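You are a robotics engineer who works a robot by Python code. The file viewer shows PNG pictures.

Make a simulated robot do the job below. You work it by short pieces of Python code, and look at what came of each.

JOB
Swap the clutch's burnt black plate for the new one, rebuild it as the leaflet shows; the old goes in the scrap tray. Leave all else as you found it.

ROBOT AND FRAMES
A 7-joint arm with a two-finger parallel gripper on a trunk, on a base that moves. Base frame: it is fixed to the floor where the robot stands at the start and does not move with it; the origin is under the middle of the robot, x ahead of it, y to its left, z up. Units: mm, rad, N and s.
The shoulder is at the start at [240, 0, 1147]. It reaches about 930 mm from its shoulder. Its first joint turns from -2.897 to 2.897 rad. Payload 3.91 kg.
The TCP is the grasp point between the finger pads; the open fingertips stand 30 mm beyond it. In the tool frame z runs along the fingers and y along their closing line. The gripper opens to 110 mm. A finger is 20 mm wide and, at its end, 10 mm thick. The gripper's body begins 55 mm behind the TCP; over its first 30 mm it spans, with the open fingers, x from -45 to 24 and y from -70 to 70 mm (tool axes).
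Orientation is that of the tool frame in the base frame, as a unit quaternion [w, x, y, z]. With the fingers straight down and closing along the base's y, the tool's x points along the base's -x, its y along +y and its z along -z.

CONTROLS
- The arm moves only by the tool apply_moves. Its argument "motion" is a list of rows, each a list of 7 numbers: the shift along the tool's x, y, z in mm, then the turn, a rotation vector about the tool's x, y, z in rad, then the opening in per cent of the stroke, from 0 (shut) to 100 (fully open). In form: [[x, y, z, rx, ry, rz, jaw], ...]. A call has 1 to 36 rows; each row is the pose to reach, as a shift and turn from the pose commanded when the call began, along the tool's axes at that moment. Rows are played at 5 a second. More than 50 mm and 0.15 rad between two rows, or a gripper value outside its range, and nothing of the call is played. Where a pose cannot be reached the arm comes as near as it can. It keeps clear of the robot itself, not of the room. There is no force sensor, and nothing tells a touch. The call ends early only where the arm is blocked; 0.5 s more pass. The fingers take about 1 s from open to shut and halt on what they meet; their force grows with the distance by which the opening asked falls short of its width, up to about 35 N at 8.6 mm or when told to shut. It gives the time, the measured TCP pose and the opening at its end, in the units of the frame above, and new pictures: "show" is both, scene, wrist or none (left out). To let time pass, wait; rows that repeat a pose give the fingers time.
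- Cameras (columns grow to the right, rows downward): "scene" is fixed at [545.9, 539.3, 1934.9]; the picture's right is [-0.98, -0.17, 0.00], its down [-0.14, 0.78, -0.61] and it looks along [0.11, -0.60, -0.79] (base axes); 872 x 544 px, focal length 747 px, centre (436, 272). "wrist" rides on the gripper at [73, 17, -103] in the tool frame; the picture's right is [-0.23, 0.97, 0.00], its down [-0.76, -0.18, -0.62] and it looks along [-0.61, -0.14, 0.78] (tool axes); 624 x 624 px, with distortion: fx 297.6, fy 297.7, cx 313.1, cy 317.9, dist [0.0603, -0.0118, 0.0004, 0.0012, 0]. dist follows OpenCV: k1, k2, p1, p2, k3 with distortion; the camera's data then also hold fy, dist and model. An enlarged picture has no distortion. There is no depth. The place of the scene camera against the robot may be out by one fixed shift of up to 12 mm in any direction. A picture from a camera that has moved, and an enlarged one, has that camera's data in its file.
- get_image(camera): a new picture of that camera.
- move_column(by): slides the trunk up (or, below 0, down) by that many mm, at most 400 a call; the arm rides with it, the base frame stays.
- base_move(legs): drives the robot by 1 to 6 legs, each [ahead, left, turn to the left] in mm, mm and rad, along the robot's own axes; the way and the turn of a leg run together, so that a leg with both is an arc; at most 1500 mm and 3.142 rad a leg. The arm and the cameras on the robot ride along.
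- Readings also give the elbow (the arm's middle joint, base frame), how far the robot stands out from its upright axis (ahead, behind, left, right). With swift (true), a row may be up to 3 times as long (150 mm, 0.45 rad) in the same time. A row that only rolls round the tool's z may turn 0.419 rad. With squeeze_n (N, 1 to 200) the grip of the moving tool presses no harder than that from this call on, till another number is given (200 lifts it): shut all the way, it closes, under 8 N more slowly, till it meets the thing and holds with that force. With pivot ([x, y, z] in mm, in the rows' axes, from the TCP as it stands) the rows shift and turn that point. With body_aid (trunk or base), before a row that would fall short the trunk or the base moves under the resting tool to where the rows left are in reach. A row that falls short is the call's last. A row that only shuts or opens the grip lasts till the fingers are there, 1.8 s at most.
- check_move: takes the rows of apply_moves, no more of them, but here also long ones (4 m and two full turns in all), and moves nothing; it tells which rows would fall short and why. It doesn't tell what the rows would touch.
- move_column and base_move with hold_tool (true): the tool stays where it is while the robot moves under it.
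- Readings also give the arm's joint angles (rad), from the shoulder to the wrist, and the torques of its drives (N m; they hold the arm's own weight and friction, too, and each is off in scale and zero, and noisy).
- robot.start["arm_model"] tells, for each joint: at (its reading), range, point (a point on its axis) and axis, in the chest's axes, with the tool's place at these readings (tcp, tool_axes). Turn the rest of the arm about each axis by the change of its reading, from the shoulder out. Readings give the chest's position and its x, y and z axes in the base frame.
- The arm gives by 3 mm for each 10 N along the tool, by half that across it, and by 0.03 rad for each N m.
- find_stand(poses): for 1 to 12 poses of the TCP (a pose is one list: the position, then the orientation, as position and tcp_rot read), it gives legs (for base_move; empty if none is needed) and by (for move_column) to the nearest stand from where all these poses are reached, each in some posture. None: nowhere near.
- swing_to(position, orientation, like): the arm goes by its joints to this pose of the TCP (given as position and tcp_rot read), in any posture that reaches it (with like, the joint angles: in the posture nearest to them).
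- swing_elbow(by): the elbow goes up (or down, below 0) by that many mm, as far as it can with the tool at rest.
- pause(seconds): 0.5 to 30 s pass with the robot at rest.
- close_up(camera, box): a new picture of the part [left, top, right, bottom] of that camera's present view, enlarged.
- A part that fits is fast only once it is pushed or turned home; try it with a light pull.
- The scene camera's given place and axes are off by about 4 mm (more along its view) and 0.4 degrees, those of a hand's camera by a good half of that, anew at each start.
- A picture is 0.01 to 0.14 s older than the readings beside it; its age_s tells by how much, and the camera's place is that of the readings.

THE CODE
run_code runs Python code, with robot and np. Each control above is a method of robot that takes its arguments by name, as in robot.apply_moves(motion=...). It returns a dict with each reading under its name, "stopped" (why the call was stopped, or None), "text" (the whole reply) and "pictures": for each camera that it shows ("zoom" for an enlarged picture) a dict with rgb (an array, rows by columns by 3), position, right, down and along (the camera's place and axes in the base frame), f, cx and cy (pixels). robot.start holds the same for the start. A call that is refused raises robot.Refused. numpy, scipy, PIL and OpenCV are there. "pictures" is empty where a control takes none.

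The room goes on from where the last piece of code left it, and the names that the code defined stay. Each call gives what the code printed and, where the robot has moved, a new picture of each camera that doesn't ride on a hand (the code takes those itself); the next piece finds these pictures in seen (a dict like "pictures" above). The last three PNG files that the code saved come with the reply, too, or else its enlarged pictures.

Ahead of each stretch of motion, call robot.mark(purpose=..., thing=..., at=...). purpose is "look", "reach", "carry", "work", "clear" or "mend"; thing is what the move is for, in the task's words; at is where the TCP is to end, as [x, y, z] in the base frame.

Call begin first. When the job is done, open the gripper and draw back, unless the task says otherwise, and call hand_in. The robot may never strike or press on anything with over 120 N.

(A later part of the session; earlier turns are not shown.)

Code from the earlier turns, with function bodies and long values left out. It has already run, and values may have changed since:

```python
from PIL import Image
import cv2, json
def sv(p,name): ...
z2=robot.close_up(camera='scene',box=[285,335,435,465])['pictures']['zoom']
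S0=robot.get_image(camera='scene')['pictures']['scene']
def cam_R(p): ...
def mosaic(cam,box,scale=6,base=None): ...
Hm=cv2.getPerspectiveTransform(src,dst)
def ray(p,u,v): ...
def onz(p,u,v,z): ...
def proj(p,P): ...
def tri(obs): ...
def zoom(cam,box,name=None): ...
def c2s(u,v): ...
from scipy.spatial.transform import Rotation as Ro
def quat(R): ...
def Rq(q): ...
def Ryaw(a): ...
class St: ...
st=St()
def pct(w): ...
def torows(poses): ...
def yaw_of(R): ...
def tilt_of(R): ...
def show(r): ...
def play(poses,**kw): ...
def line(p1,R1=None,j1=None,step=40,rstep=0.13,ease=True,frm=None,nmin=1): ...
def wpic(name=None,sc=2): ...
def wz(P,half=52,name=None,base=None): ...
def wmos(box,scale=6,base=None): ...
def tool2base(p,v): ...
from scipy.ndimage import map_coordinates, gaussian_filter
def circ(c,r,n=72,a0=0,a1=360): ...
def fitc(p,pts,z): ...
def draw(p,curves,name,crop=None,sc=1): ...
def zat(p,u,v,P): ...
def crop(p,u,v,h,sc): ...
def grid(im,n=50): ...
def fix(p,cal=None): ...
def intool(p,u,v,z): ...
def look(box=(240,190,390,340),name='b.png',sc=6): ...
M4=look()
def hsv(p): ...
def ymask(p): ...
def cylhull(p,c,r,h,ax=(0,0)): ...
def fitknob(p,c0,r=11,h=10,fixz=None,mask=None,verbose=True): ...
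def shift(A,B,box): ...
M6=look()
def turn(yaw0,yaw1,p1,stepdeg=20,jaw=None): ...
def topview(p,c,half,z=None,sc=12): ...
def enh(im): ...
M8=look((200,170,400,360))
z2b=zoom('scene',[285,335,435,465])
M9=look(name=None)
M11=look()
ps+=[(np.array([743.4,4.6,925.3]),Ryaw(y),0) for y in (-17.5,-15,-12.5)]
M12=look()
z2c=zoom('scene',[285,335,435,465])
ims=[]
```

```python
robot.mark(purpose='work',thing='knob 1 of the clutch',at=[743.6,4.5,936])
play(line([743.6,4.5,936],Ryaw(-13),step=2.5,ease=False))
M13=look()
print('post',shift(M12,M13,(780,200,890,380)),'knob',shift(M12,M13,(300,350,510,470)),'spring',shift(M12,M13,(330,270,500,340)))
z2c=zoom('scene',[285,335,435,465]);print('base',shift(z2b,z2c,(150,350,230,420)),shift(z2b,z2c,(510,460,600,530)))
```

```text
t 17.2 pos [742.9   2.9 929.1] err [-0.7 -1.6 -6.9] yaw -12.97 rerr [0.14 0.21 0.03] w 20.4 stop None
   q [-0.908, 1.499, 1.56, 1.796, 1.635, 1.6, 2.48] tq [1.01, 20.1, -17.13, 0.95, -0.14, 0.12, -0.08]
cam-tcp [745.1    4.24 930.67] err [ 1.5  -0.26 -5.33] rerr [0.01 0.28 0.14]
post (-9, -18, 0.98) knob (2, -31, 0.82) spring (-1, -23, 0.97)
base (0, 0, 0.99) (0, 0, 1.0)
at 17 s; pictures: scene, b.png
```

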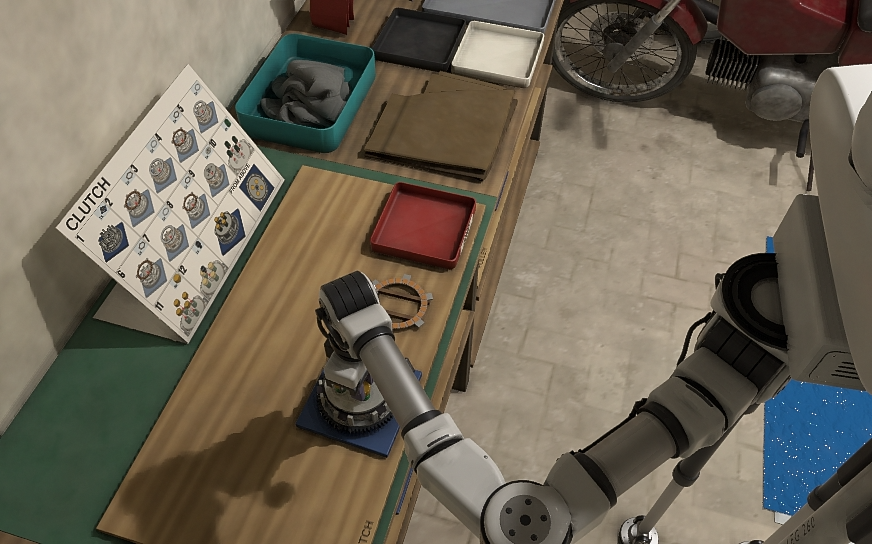

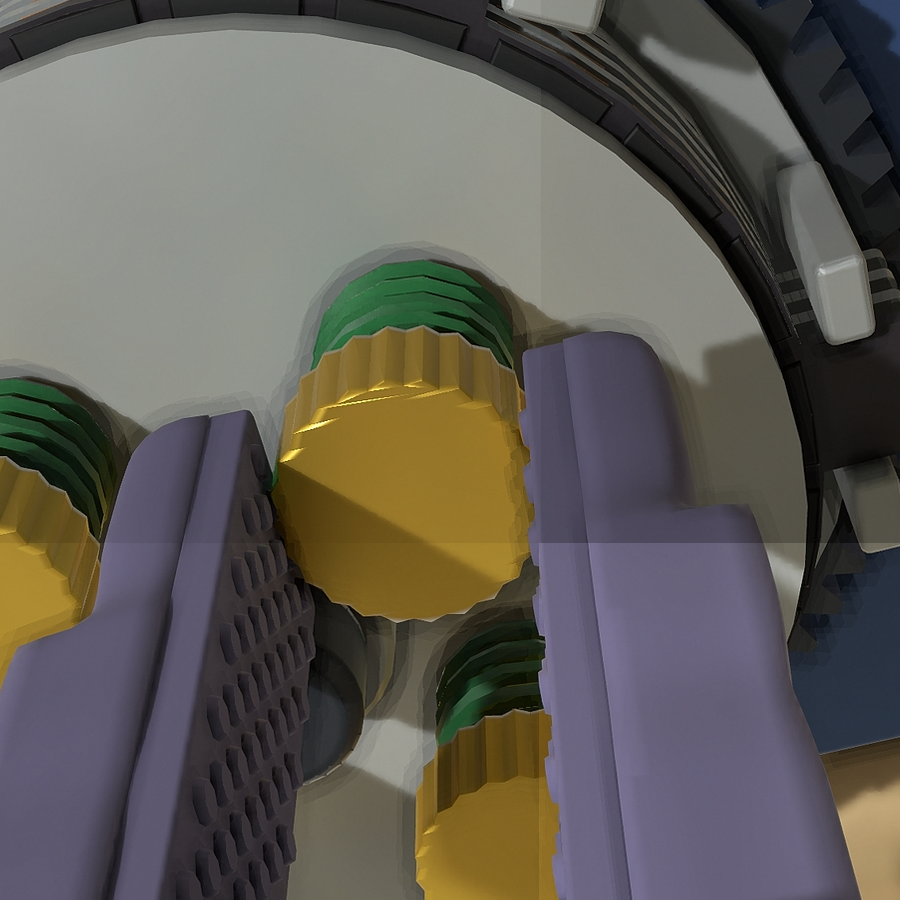

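```python
o=[onz(z2,*uv,826) for uv in [(684,146),(562,495),(170,385)]];n_=[onz(z2b,*uv,826) for uv in [(695,156),(550,503),(168,371)]]
print(np.array(n_)-np.array(o))
robot.mark(purpose='mend',thing='knob 1 of the clutch',at=[743.6,4.5,923.8])
play([(np.array([743.6,4.5,930.]),st.R,0),(np.array([743.6,4.5,930.]),st.R,pct(28))],squeeze_n=200)
play(line([743.6,4.5,923.8],Ryaw(-24),nmin=2)+[(np.array([743.6,4.5,923.8]),Ryaw(-24),0)])
M14=look()
fitknob(M14,[743.6,4,902],h=9.5)
```

```text
[[-5.27056451  3.80679629  0.        ]
 [ 3.77919824  3.92292688  0.        ]
 [ 2.45197528 -5.569256    0.        ]]
t 18.2 pos [743.    2.8 929.6] err [-0.6 -1.7 -0.4] yaw -12.97 rerr [0.14 0.21 0.03] w 28.1 stop None
   q [-0.904, 1.499, 1.56, 1.791, 1.635, 1.599, 2.484] tq [0.32, 14.02, -9.28, 1.0, 0.02, 0.02, -0.05]
t 19.7 pos [742.3   3.8 923.3] err [-1.3 -0.7 -0.5] yaw -24.12 rerr [-0.04  0.36 -0.13] w 20.1 stop None
   q [-0.906, 1.489, 1.566, 1.792, 1.648, 1.597, 2.677] tq [0.59, 14.15, -9.76, 0.84, -0.04, 0.01, -0.05]
cam-tcp [744.97   4.15 923.5 ] err [ 1.37 -0.35 -0.3 ] rerr [-0.05  0.23 -0.04]
knob [745.33   3.31 901.54] tool [-0.74 -0.57 21.95] n 38 med res 1.09
at 20 s; pictures: scene, b.png
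```

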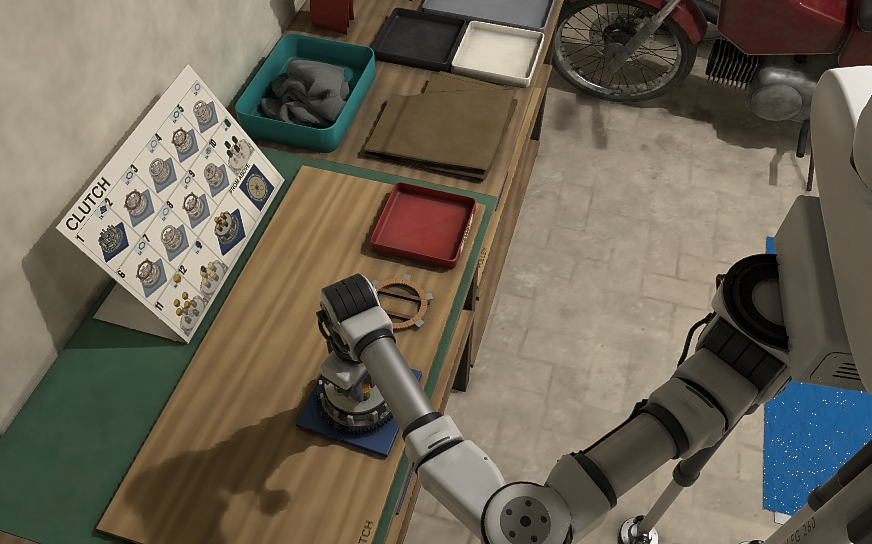

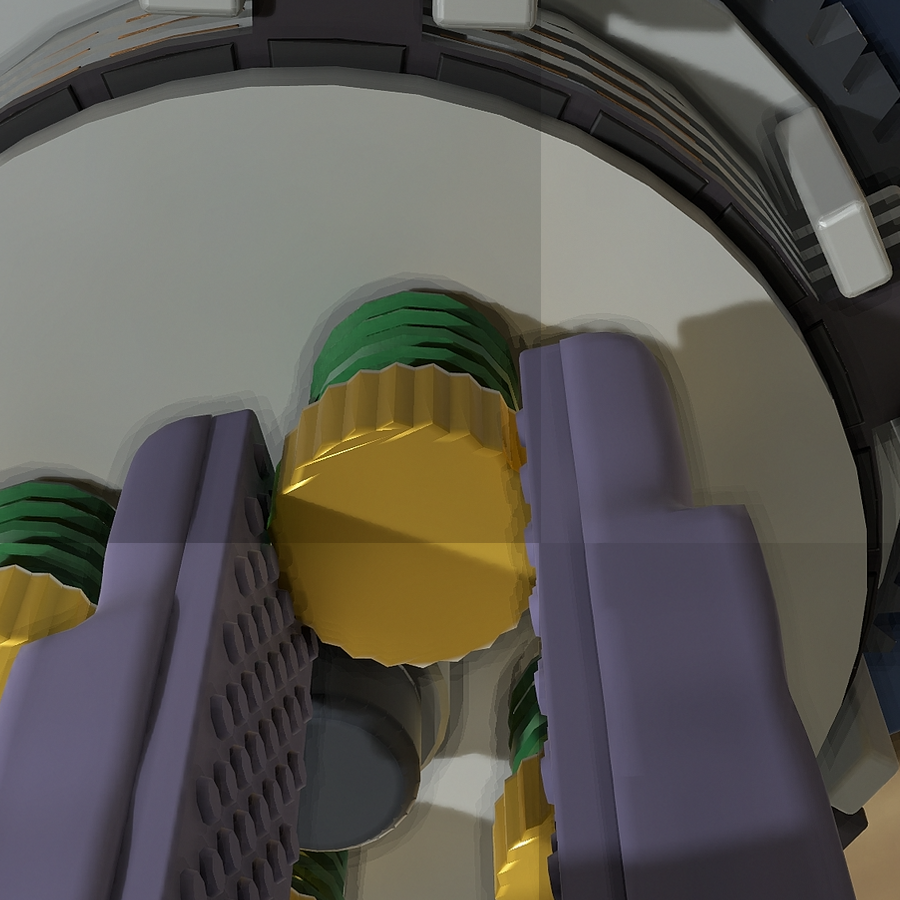

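```python
acc=[]
for dx,dy in [(0,0),(1,0),(0,1),(1,1),(2,1),(1,2)]:
    z=robot.close_up(camera='scene',box=[150+dx,255+dy,240+dx,345+dy])['pictures']['zoom']
    s=z['f']/S0['f']
    # map zoom px -> rectified leaflet
    A=np.array([[6/s,0,6*(S0['cx']-z['cx']/s-50)],[0,6/s,6*(S0['cy']-z['cy']/s-55)],[0,0,1]])
    T=np.array([[2,0,-2*40],[0,2,-2*1720],[0,0,1.]])
    acc.append(cv2.warpPerspective(z['rgb'].astype(np.float32),T@Hm@A,(1500,1100),flags=cv2.INTER_LANCZOS4))
Image.fromarray(np.clip(np.mean(acc,0)*1.15,0,255).astype(np.uint8)).save('a.png')
```

```text
at 20 s; pictures: a.png
```

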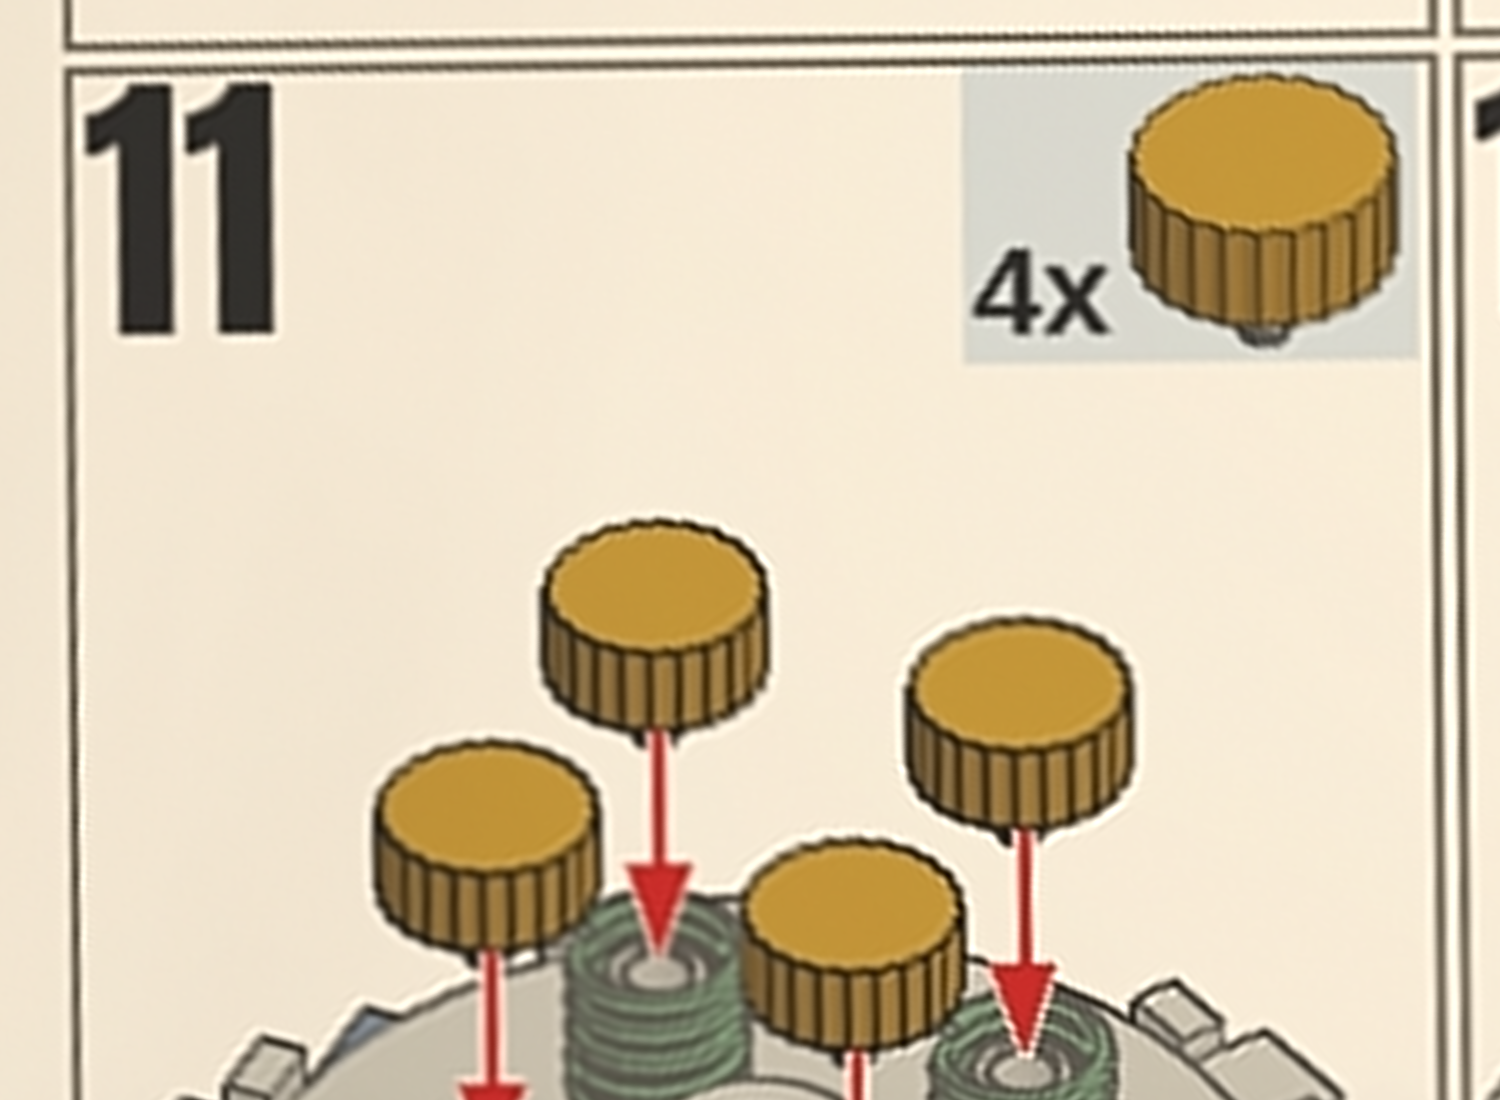

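```python
robot.mark(purpose='work',thing='knob 1 of the clutch',at=[743.6,4.3,920.5])
ps=line([743.6,4.3,920.5],nmin=2)+[(np.array([743.6,4.3,920.5]),Ryaw(y),0) for y in (-22,-20,-18,-16)]
play(ps)
M15=look()
ims=[]
for M in (M14,M15):
    c=fitknob(M,[744,4,902],h=9.5)
    ims.append(topview(M,c,14,sc=18))
Image.fromarray(np.hstack(ims)).save('a.png')
```

```text
t 21.2 pos [742.1   4.1 923. ] err [-1.5 -0.2  2.5] yaw -17.02 rerr [ 0.02  0.11 -1.02] w 20.0 stop None
   q [-0.908, 1.487, 1.566, 1.792, 1.649, 1.595, 2.553] tq [0.81, 12.12, -7.38, 0.49, 0.0, -0.08, -0.32]
cam-tcp [743.04   3.84 923.03] err [-0.56 -0.46  2.53] rerr [-0.03  0.17 -0.85]
knob [745.33   3.31 901.54] tool [-0.74 -0.57 21.95] n 38 med res 1.09
knob [743.57   3.2  901.83] tool [-0.75 -0.43 21.2 ] n 39 med res 1.62
at 21 s; pictures: scene, b.png, a.png
```

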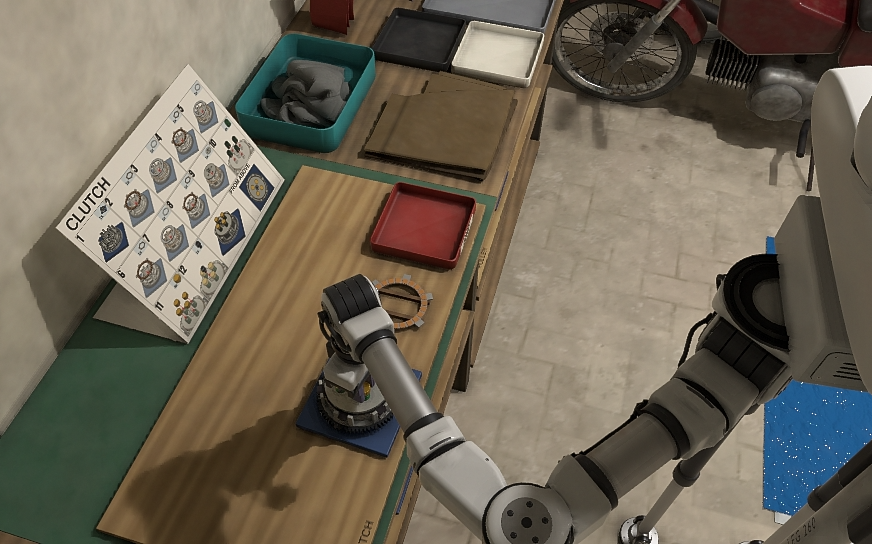

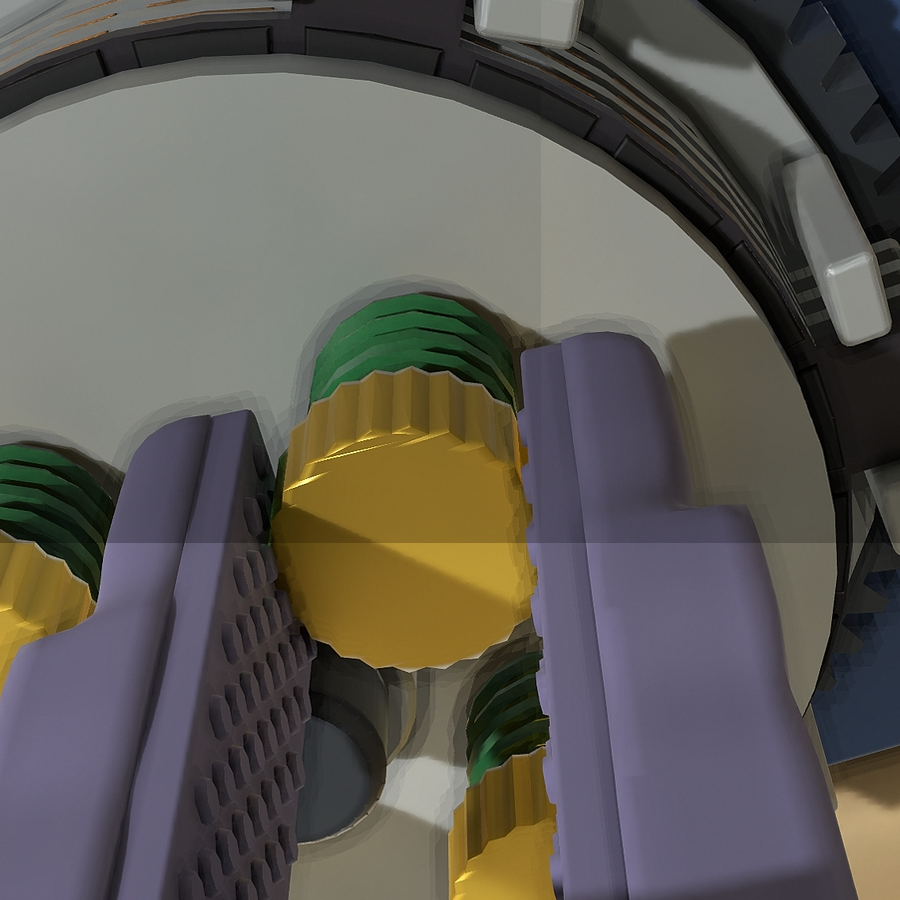

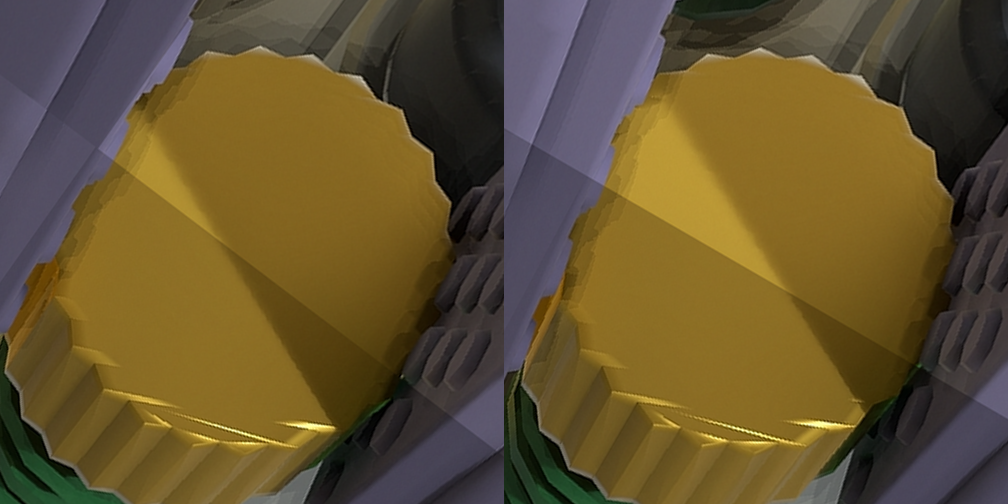

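```python
def phase(M,c,a0=-60,a1=50):
    # far rim radius profile in the top view
    ang=np.radians(np.arange(a0,a1,0.5));rr=np.arange(9,13,0.02)
    P=np.array(c)+np.stack([np.outer(np.cos(ang),rr),np.outer(np.sin(ang),rr),np.zeros((len(ang),len(rr)))],-1)
    uv=proj(M,P.reshape(-1,3)).reshape(len(ang),len(rr),2).astype(np.float32)
    im=cv2.remap(M['rgb'].astype(np.uint8),uv[...,0],uv[...,1],cv2.INTER_LINEAR).astype(float)
    g=gaussian_filter(im[...,0],(0,3))
    e=rr[np.argmin(np.diff(g,axis=1),1)]
    A=np.c_[np.ones_like(ang),np.cos(ang),np.sin(ang),np.cos(24*ang),np.sin(24*ang)]
    s=np.linalg.lstsq(A,e,rcond=None)[0]
    return np.degrees(np.arctan2(s[4],s[3]))/24,np.hypot(s[3],s[4]),np.std(A@s-e)
for n,M in [('4',M4),('6',M6),('8',M8),('9',M9),('11',M11),('12',M12),('13',M13),('14',M14),('15',M15)]:
    c=fitknob(M,[744,4,902.5],h=9.5,verbose=False)
    print(n,np.round(phase(M,c,-55,15),2),c.round(1))
z2c=zoom('scene',[285,335,435,465]);print('base',shift(z2b,z2c,(150,350,230,420)),shift(z2b,z2c,(510,460,600,530)))
```

```text
4 [0.98 0.2  0.02] [744.3   4.1 903.2]
6 [1.36 0.2  0.03] [743.8   3.3 901.8]
8 [-2.23  0.2   0.02] [743.3   3.7 901.7]
9 [-2.79  0.21  0.03] [744.6   2.6 900.4]
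11 [-1.97  0.2   0.03] [743.9   3.  901.9]
12 [-1.54  0.2   0.04] [744.6   3.7 900.7]
13 [-1.21  0.21  0.02] [745.3   3.5 902.5]
14 [-1.87  0.21  0.03] [745.3   3.3 901.5]
15 [-0.81  0.21  0.03] [743.6   3.2 901.8]
base (0, 0, 0.97) (0, 0, 1.0)
at 21 s; pictures: 163_zoom.png
```

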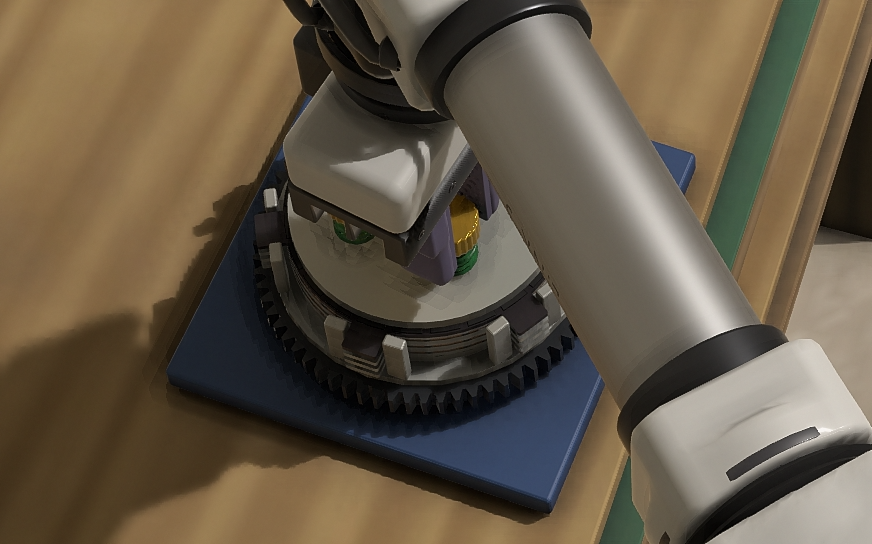

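```python
def Rt(yaw,tilt): return Ryaw(yaw)@Ro.from_euler('y',-tilt,degrees=True).as_matrix()
def inplane_x(p,u,v,x):
    o,d=ray(p,u,v); o=p['R'].T@(o-p['tcp']); d=p['R'].T@d
    return (o+d*(x-o[0])/d[0]).round(1)
for uv in [(520,352),(562,340),(640,338),(676,420),(692,505),(748,506),(790,690)]: print(uv,inplane_x(M15,*uv,10))
CY=-9.75
CC=np.array([759.8,-19.1])
Rp=Rt(CY,45)
corner=np.array([10,0,30.])
def tcp_for(pt,R,off): return np.array(pt,float)-R@np.array(off,float)
pre=tcp_for([*CC,915],Rp,corner)
ps=[(np.array([743.6,4.3,923.5]),Ryaw(-16.5),0),(np.array([743.6,4.3,923.5]),Ryaw(-16.5),pct(28))]
ps+=line([743.6,4.3,950],frm=ps[-1],step=15)
ps+=line(pre,Rp,pct(27),frm=ps[-1],rstep=0.12)
print(pre,len(ps))
print(robot.check_move(motion=torows(ps+line(pre-[0,0,22],frm=ps[-1])))['text'])
```

```text
(520, 352) [10.  11.  29.7]
(562, 340) [10.  14.3 30.2]
(640, 338) [10.  20.2 27.7]
(676, 420) [10.  21.5 13.8]
(692, 505) [10.  21.4  2.2]
(748, 506) [10.  24.8  0.7]
(790, 690) [ 10.   24.4 -19.2]
[745.86213255 -16.70503635 943.28427125] 14
every row is in reach
at 21 s; pictures: scene
```

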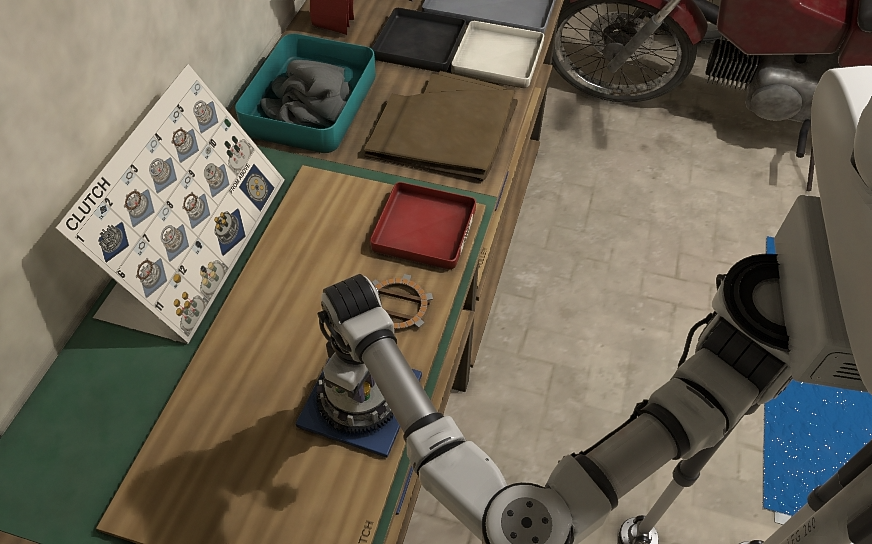

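```python
robot.mark(purpose='reach',thing='centre pin of the clutch',at=[float(x) for x in pre-[0,0,21]])
play(ps)
M16=look((200,170,420,370))
```

```text
t 24.5 pos [746.5 -16.  943.4] err [0.64 0.71 0.12] yaw -9.72 rerr [-0.05  0.27  0.03] w 28.1 stop None
   q [-1.183, 1.316, 1.646, 2.267, 2.452, 1.206, 2.145] tq [0.43, 10.2, -8.77, 2.41, 0.7, -0.51, -0.03]
cam-tcp [747.04 -16.25 944.3 ] err [1.18 0.45 1.01] rerr [-0.09  0.18 -0.  ]
at 25 s; pictures: scene, b.png
```

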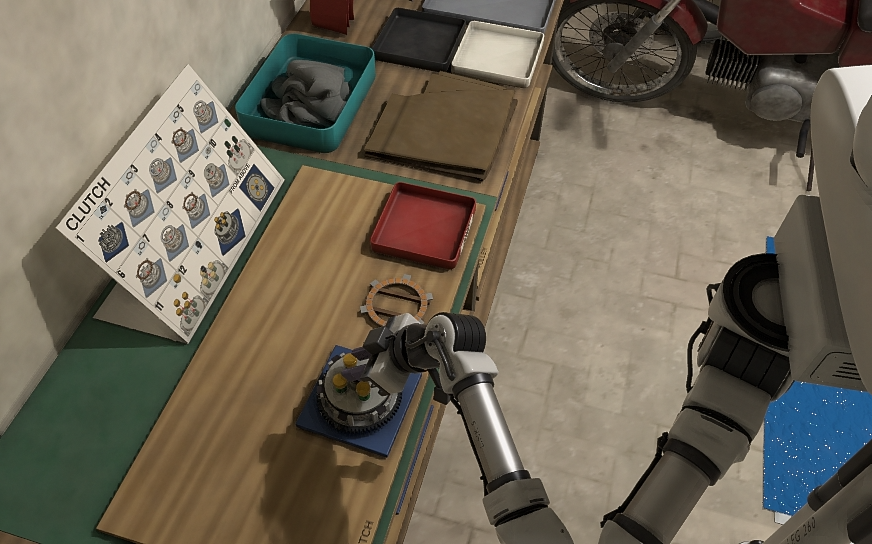

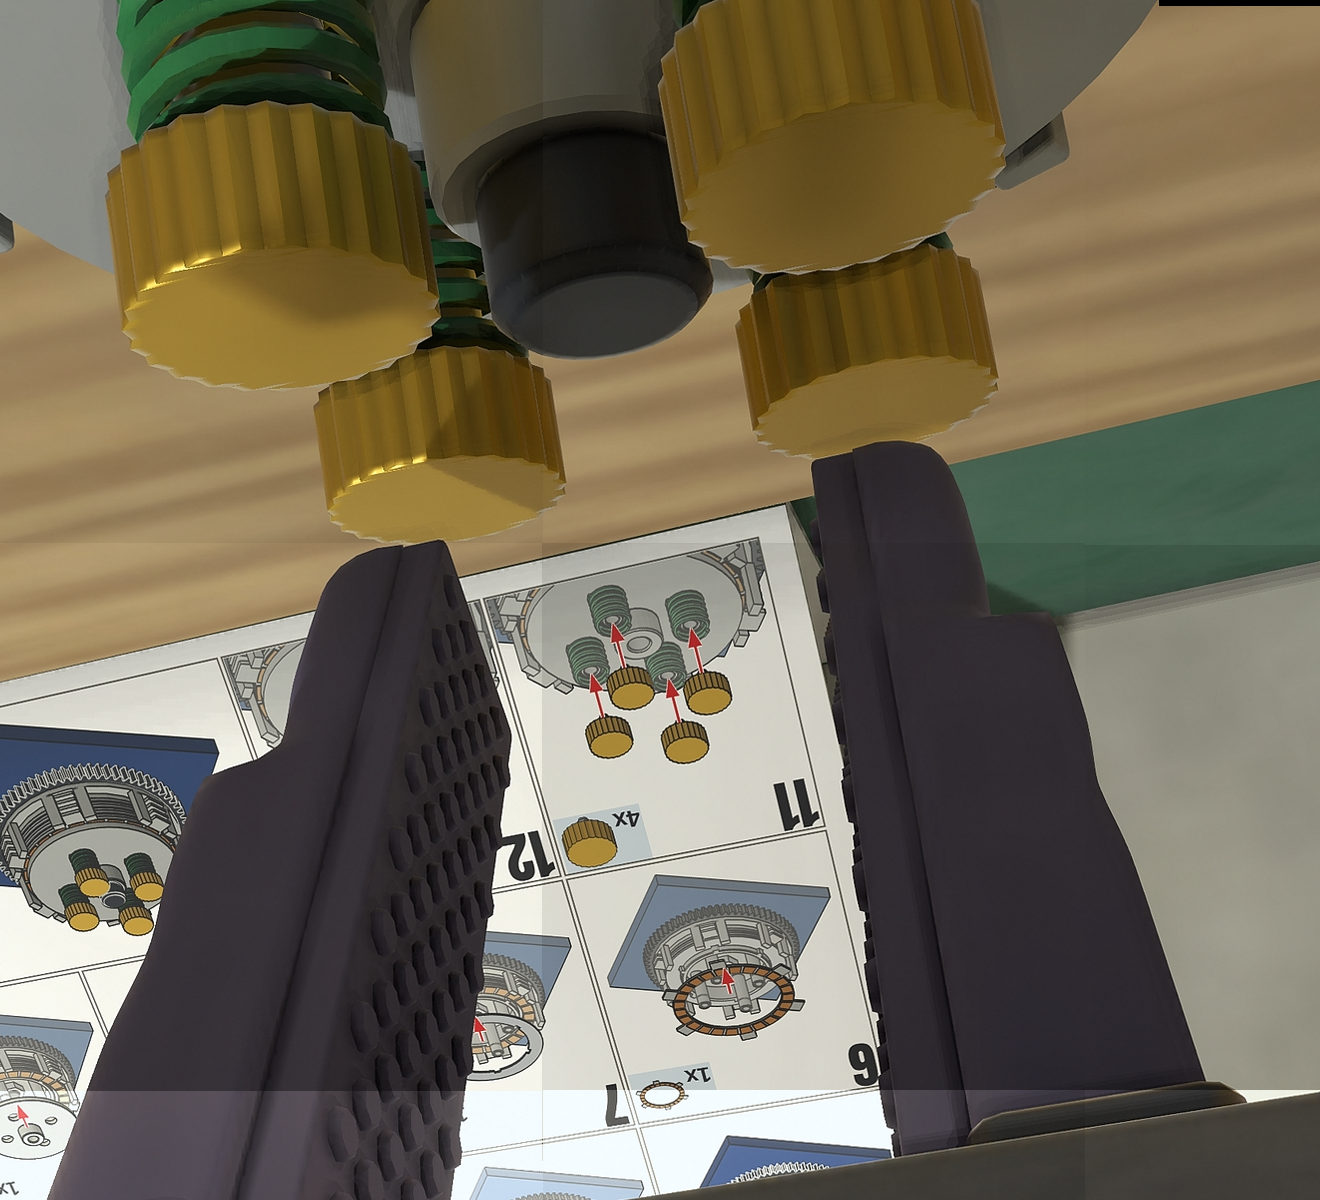

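```python
M16b=look((150,50,470,290),None)
Image.fromarray(np.clip(M16b['rgb'][::-1,::-1]*1.3,0,255).astype(np.uint8)).save('a.png')
kp16={'K2':[(123,325),(132,352),(165,377),(215,388),(290,390),(365,372),(420,338),(440,308),(415,270),(345,247),(241,252),(160,283)],
'K3':[(683,215),(700,250),(760,270),(830,273),(915,250),(985,200),(1005,155),(960,108),(880,98),(790,118),(715,168)],
'K1':[(328,515),(350,536),(410,545),(490,535),(545,512),(566,488),(540,464),(480,454),(422,461),(360,484)],
'K4':[(753,430),(775,452),(820,460),(950,428),(990,398),(998,378),(960,358),(890,358),(830,375),(780,402)]}
for z in (901,902,903,904,905):
    cs=[fitc(M16,v,z) for v in kp16.values()]
    print(z,[(c[0][:2].round(1).tolist(),c[1]) for c in cs]); C=np.mean([c[0] for c in cs],0);print(' centre',C, 'side',np.linalg.norm(cs[0][0]-cs[1][0]).round(2),np.linalg.norm(cs[0][0]-cs[2][0]).round(2))
    print('  pin top',zat(M16,609,314,C))
```

```text
cam-tcp [747.04 -16.25 944.3 ] err [1.18 0.45 1.01] rerr [-0.09  0.18 -0.  ]
901 [([746.1, -38.3], np.float64(11.65)), ([753.7, 4.0], np.float64(11.8)), ([788.6, -45.6], np.float64(11.73)), ([796.1, -3.5], np.float64(11.65))]
 centre [771.12   -20.8625 901.    ] side 42.95 43.16
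  pin top [771.21074595 -20.5698547  895.69979796]
902 [([744.3, -37.4], np.float64(11.46)), ([751.8, 4.2], np.float64(11.61)), ([786.2, -44.5], np.float64(11.54)), ([793.5, -3.1], np.float64(11.47))]
 centre [768.9175 -20.18   902.    ] side 42.26 42.49
  pin top [769.00837891 -19.88692593 896.78414371]
903 [([742.5, -36.4], np.float64(11.28)), ([749.9, 4.5], np.float64(11.42)), ([783.7, -43.5], np.float64(11.36)), ([790.9, -2.7], np.float64(11.28))]
 centre [766.72 -19.49 903.  ] side 41.58 41.8
  pin top [766.80845161 -19.2047537  897.86728825]
904 [([740.7, -35.4], np.float64(11.1)), ([747.9, 4.8], np.float64(11.24)), ([781.2, -42.4], np.float64(11.17)), ([788.3, -2.2], np.float64(11.1))]
 centre [764.5225 -18.8    904.    ] side 40.91 41.12
  pin top [764.6085243  -18.52258147 898.95043279]
905 [([738.9, -34.5], np.float64(10.91)), ([746.0, 5.1], np.float64(11.05)), ([778.7, -41.3], np.float64(10.99)), ([785.7, -1.8], np.float64(10.91))]
 centre [762.3225 -18.115  905.    ] side 40.23 40.44
  pin top [762.40773074 -17.84014062 900.03400383]
at 25 s; pictures: a.png
```

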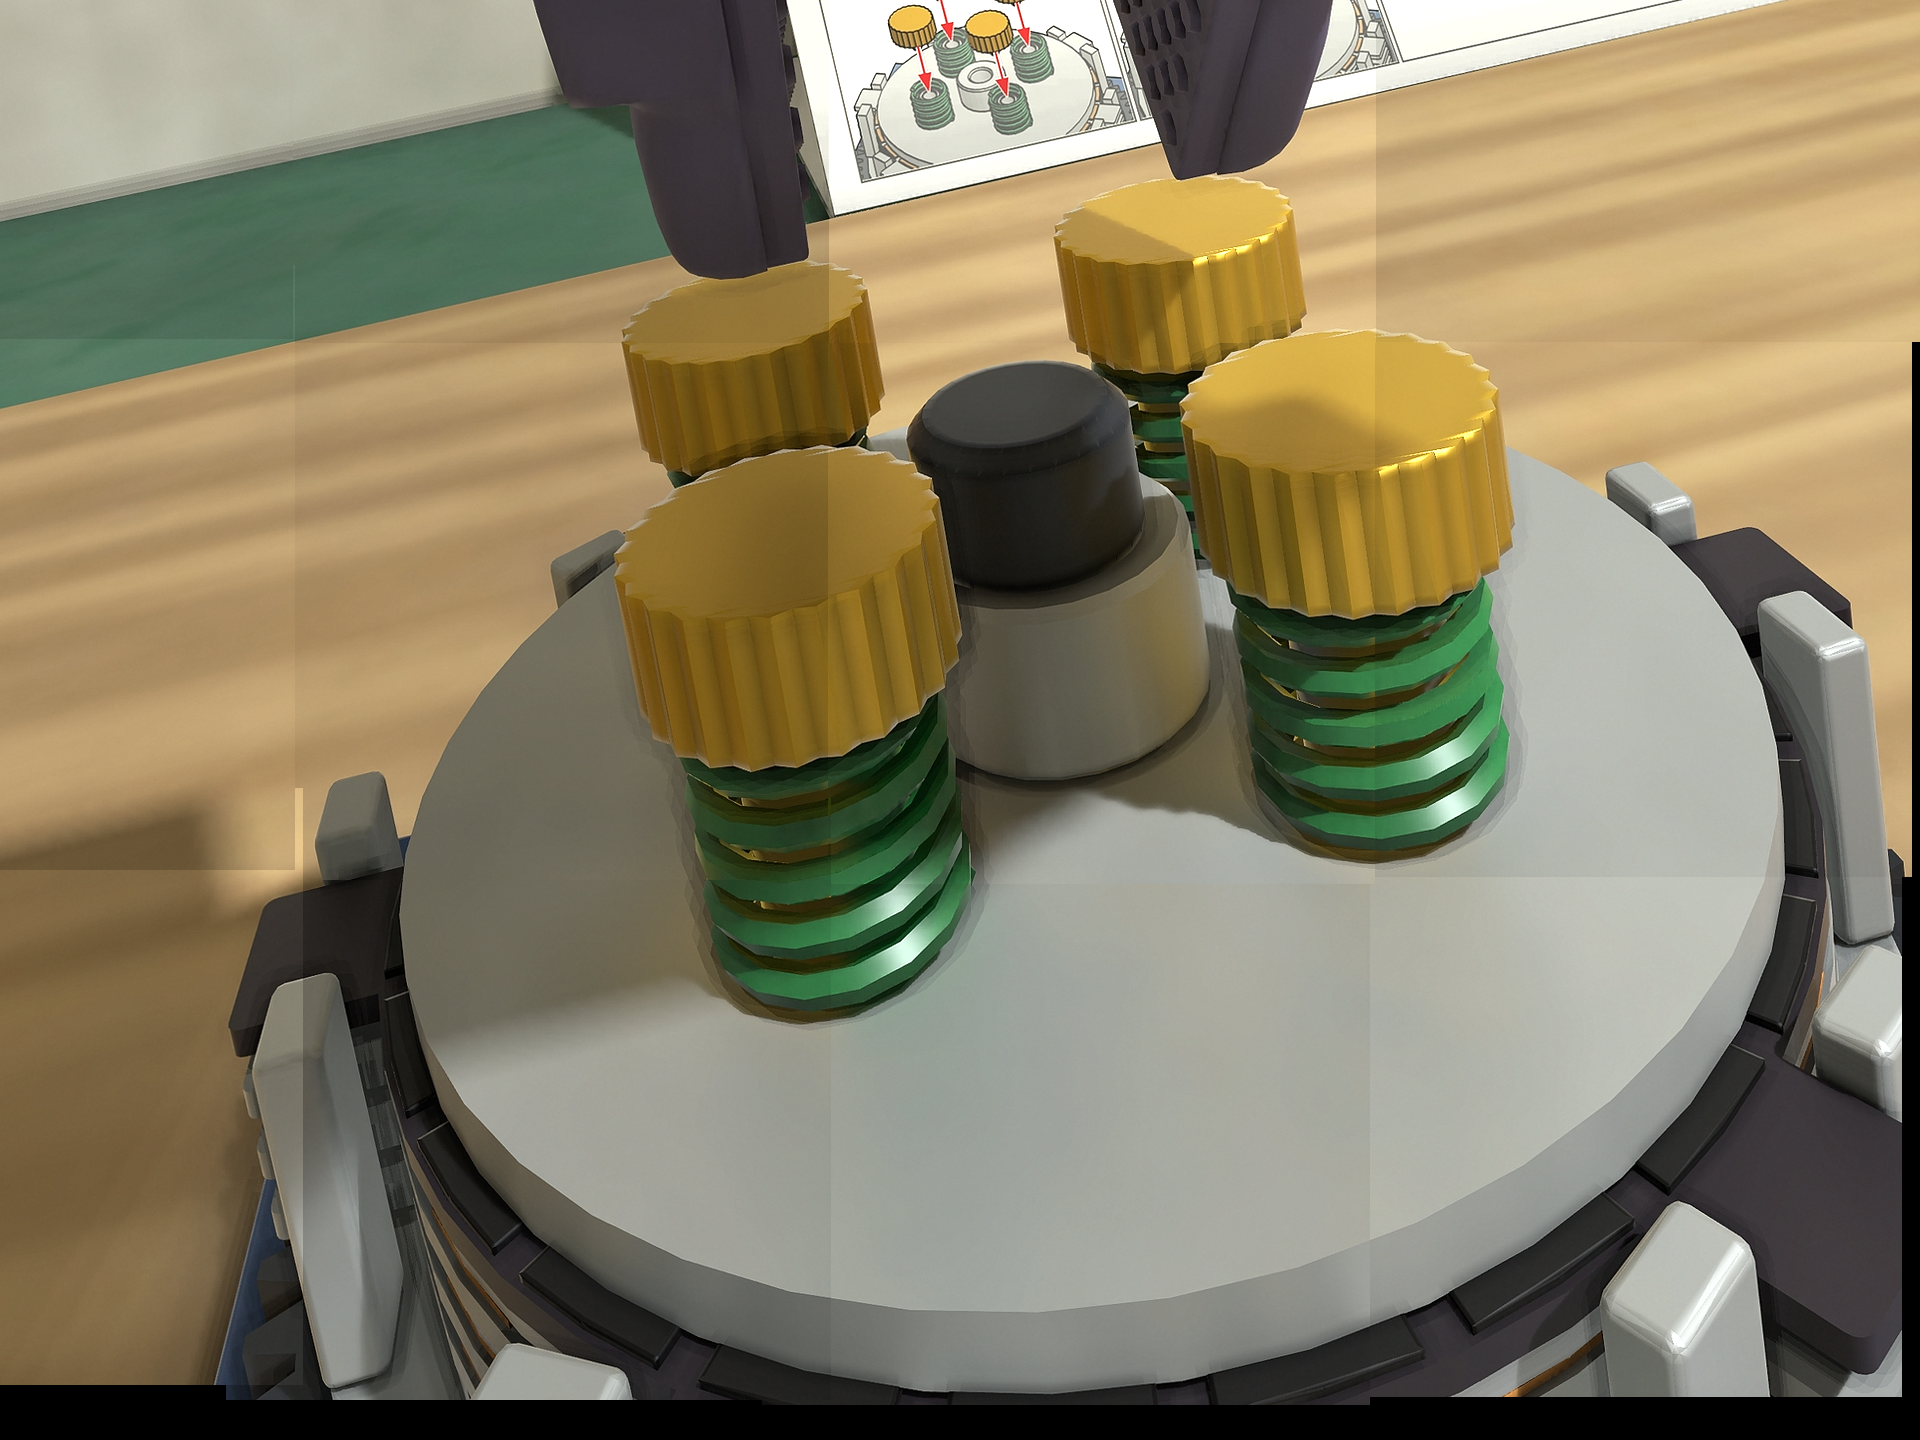

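```python
tgt=st.p+np.array([-0.7,1.0,-17.7])
robot.mark(purpose='reach',thing='centre pin of the clutch',at=[float(x) for x in tgt])
play(line(tgt,None,pct(25),step=6))
M17=look((200,150,420,340),None)
def svr(M,name='a.png',g=1.3): Image.fromarray(np.clip(M['rgb'][::-1,::-1]*g,0,255).astype(np.uint8)).save(name)
svr(M17)
```

```text
t 25.8 pos [745.6 -15.7 926.1] err [0.44 0.01 0.52] yaw -9.72 rerr [-0.06  0.16  0.03] w 25.6 stop None
   q [-1.192, 1.295, 1.689, 2.257, 2.496, 1.182, 2.142] tq [0.72, 10.74, -8.85, 2.74, 0.56, -0.36, -0.03]
cam-tcp [745.06 -16.06 926.63] err [-0.1  -0.36  1.05] rerr [-0.19  0.15  0.01]
at 26 s; pictures: scene, a.png
```

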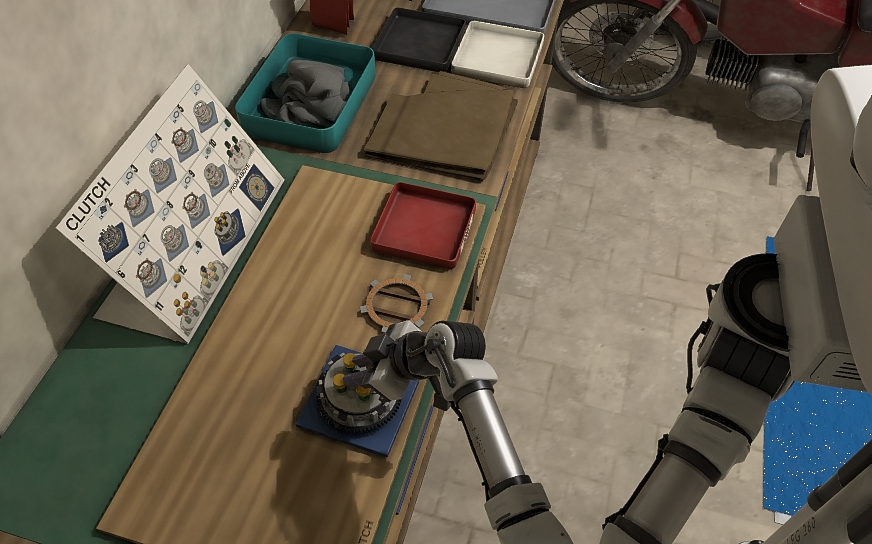

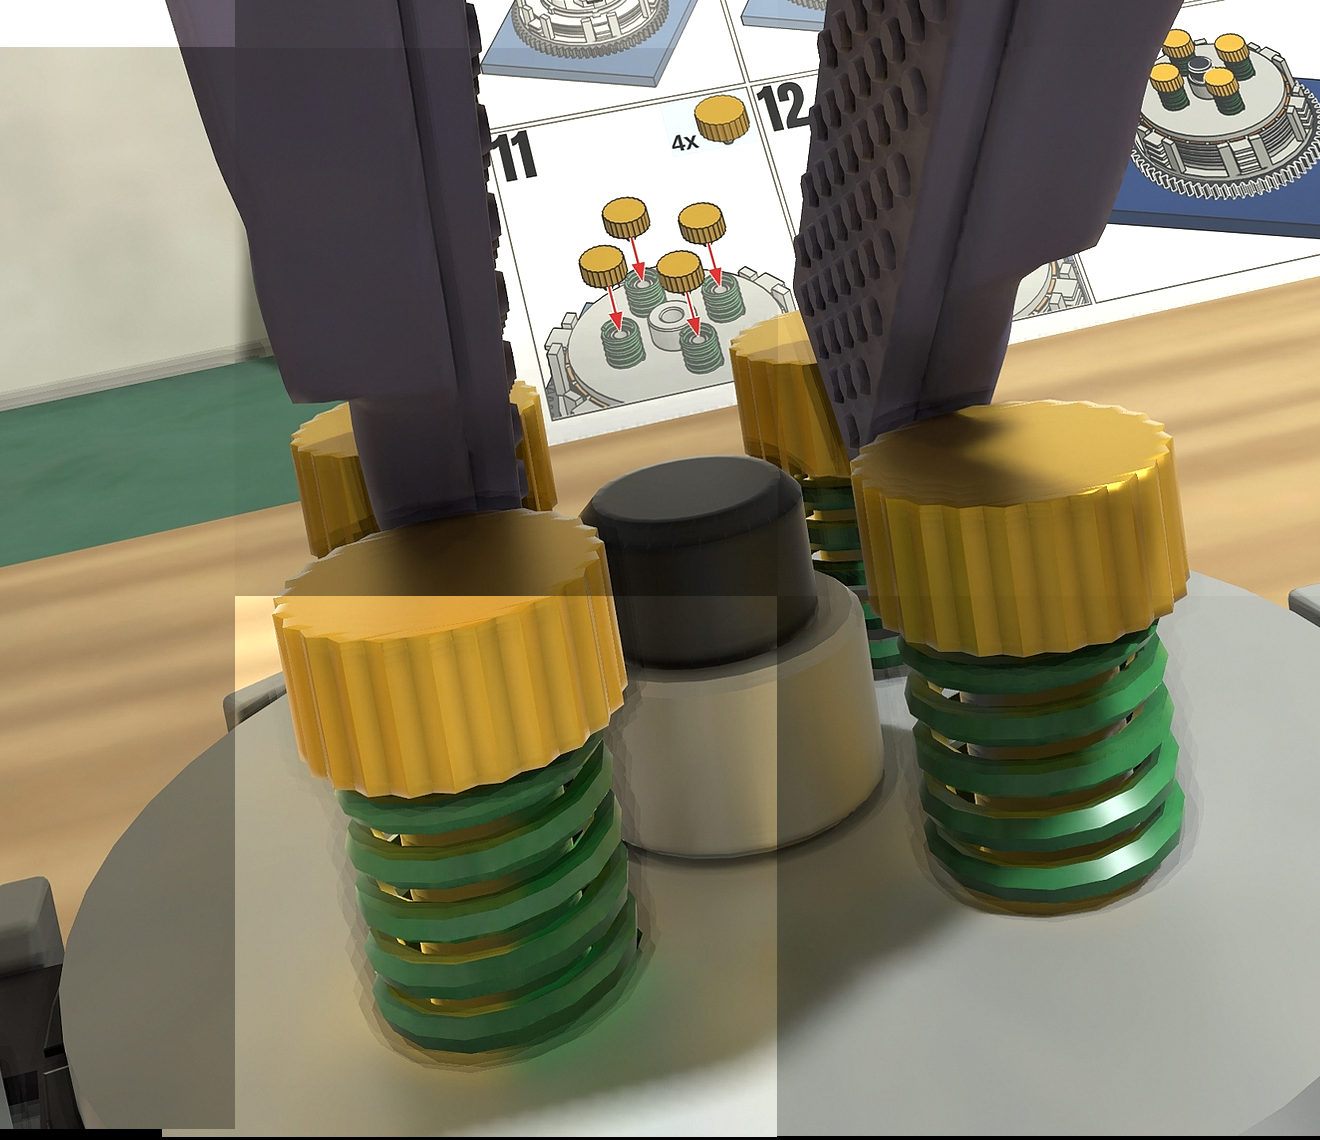

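```python
def unrot(M,pts):
    H,W=M['rgb'].shape[:2]; return [(W-1-u,H-1-v) for u,v in pts]
kp17={'K3':[(273,605),(300,632),(345,640),(420,636),(540,605),(600,555),(598,527),(555,509),(380,530),(300,573)],
'K2':[(850,470),(880,495),(950,506),(1040,501),(1130,478),(1173,440),(1130,410),(1040,400),(900,426)]}
for z in (905,905.5,906,906.5):
    cs=[fitc(M17,unrot(M17,v),z) for v in kp17.values()]
    print(z,[(c[0][:2].round(1).tolist(),c[1]) for c in cs],np.linalg.norm(cs[0][0]-cs[1][0]).round(2))
print('corner',tool2base(M17,[[10,-13.6,30],[10,13.6,30]]).round(2))
H,W=M17['rgb'].shape[:2]
print((np.array([W-1,H-1])-proj(M17,tool2base(M17,[[10,-13.6,30],[10,13.6,30]]))).round())
```

```text
905 [([744.9, 4.1], np.float64(11.16)), ([737.9, -35.3], np.float64(10.98))] 40.01
905.5 [([743.5, 4.3], np.float64(11.02)), ([736.6, -34.6], np.float64(10.85))] 39.54
906 [([742.1, 4.6], np.float64(10.89)), ([735.3, -33.9], np.float64(10.72))] 39.06
906.5 [([740.7, 4.8], np.float64(10.75)), ([734.0, -33.2], np.float64(10.58))] 38.57
corner [[756.62 -31.95 898.37]
 [761.23  -5.15 898.27]]
[[861. 484.]
 [526. 556.]]
at 26 s; pictures: none, as the robot has not moved
```

```python
tgt=st.p+np.array([0.6,0,-2.3])
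robot.mark(purpose='work',thing='centre pin of the clutch',at=[float(x) for x in tgt+[0,0,4]])
play(line(tgt,nmin=1)+[(tgt,st.R,0)],squeeze_n=30)
M18=look((220,170,400,320),None)
play(line(tgt+[0,0,4],nmin=2))
M19=look((220,170,400,320),None)
Image.fromarray(np.clip(np.hstack([M18['rgb'][::-1,::-1],M19['rgb'][::-1,::-1]])*1.4,0,255).astype(np.uint8)).save('a.png')
```

```text
t 26.7 pos [745.1 -16.  924. ] err [-0.66 -0.29  0.72] yaw -9.72 rerr [-0.08 -0.09  0.03] w 16.4 stop None
   q [-1.194, 1.292, 1.695, 2.258, 2.506, 1.178, 2.138] tq [0.46, 9.49, -6.99, 1.49, 0.32, -0.29, -0.01]
cam-tcp [745.51 -16.77 924.39] err [-0.25 -1.06  1.11] rerr [-0.11 -0.1  -0.06]
t 27.6 pos [744.  -15.9 927. ] err [-1.76 -0.19 -0.28] yaw -9.82 rerr [-0.02  0.05 -0.07] w 16.5 stop None
   q [-1.192, 1.297, 1.688, 2.258, 2.496, 1.182, 2.14] tq [0.18, 11.33, -9.91, 2.41, 1.08, -0.4, -0.08]
cam-tcp [744.89 -17.58 927.45] err [-0.87 -1.87  0.16] rerr [-0.16  0.04 -0.  ]
at 28 s; pictures: scene
```

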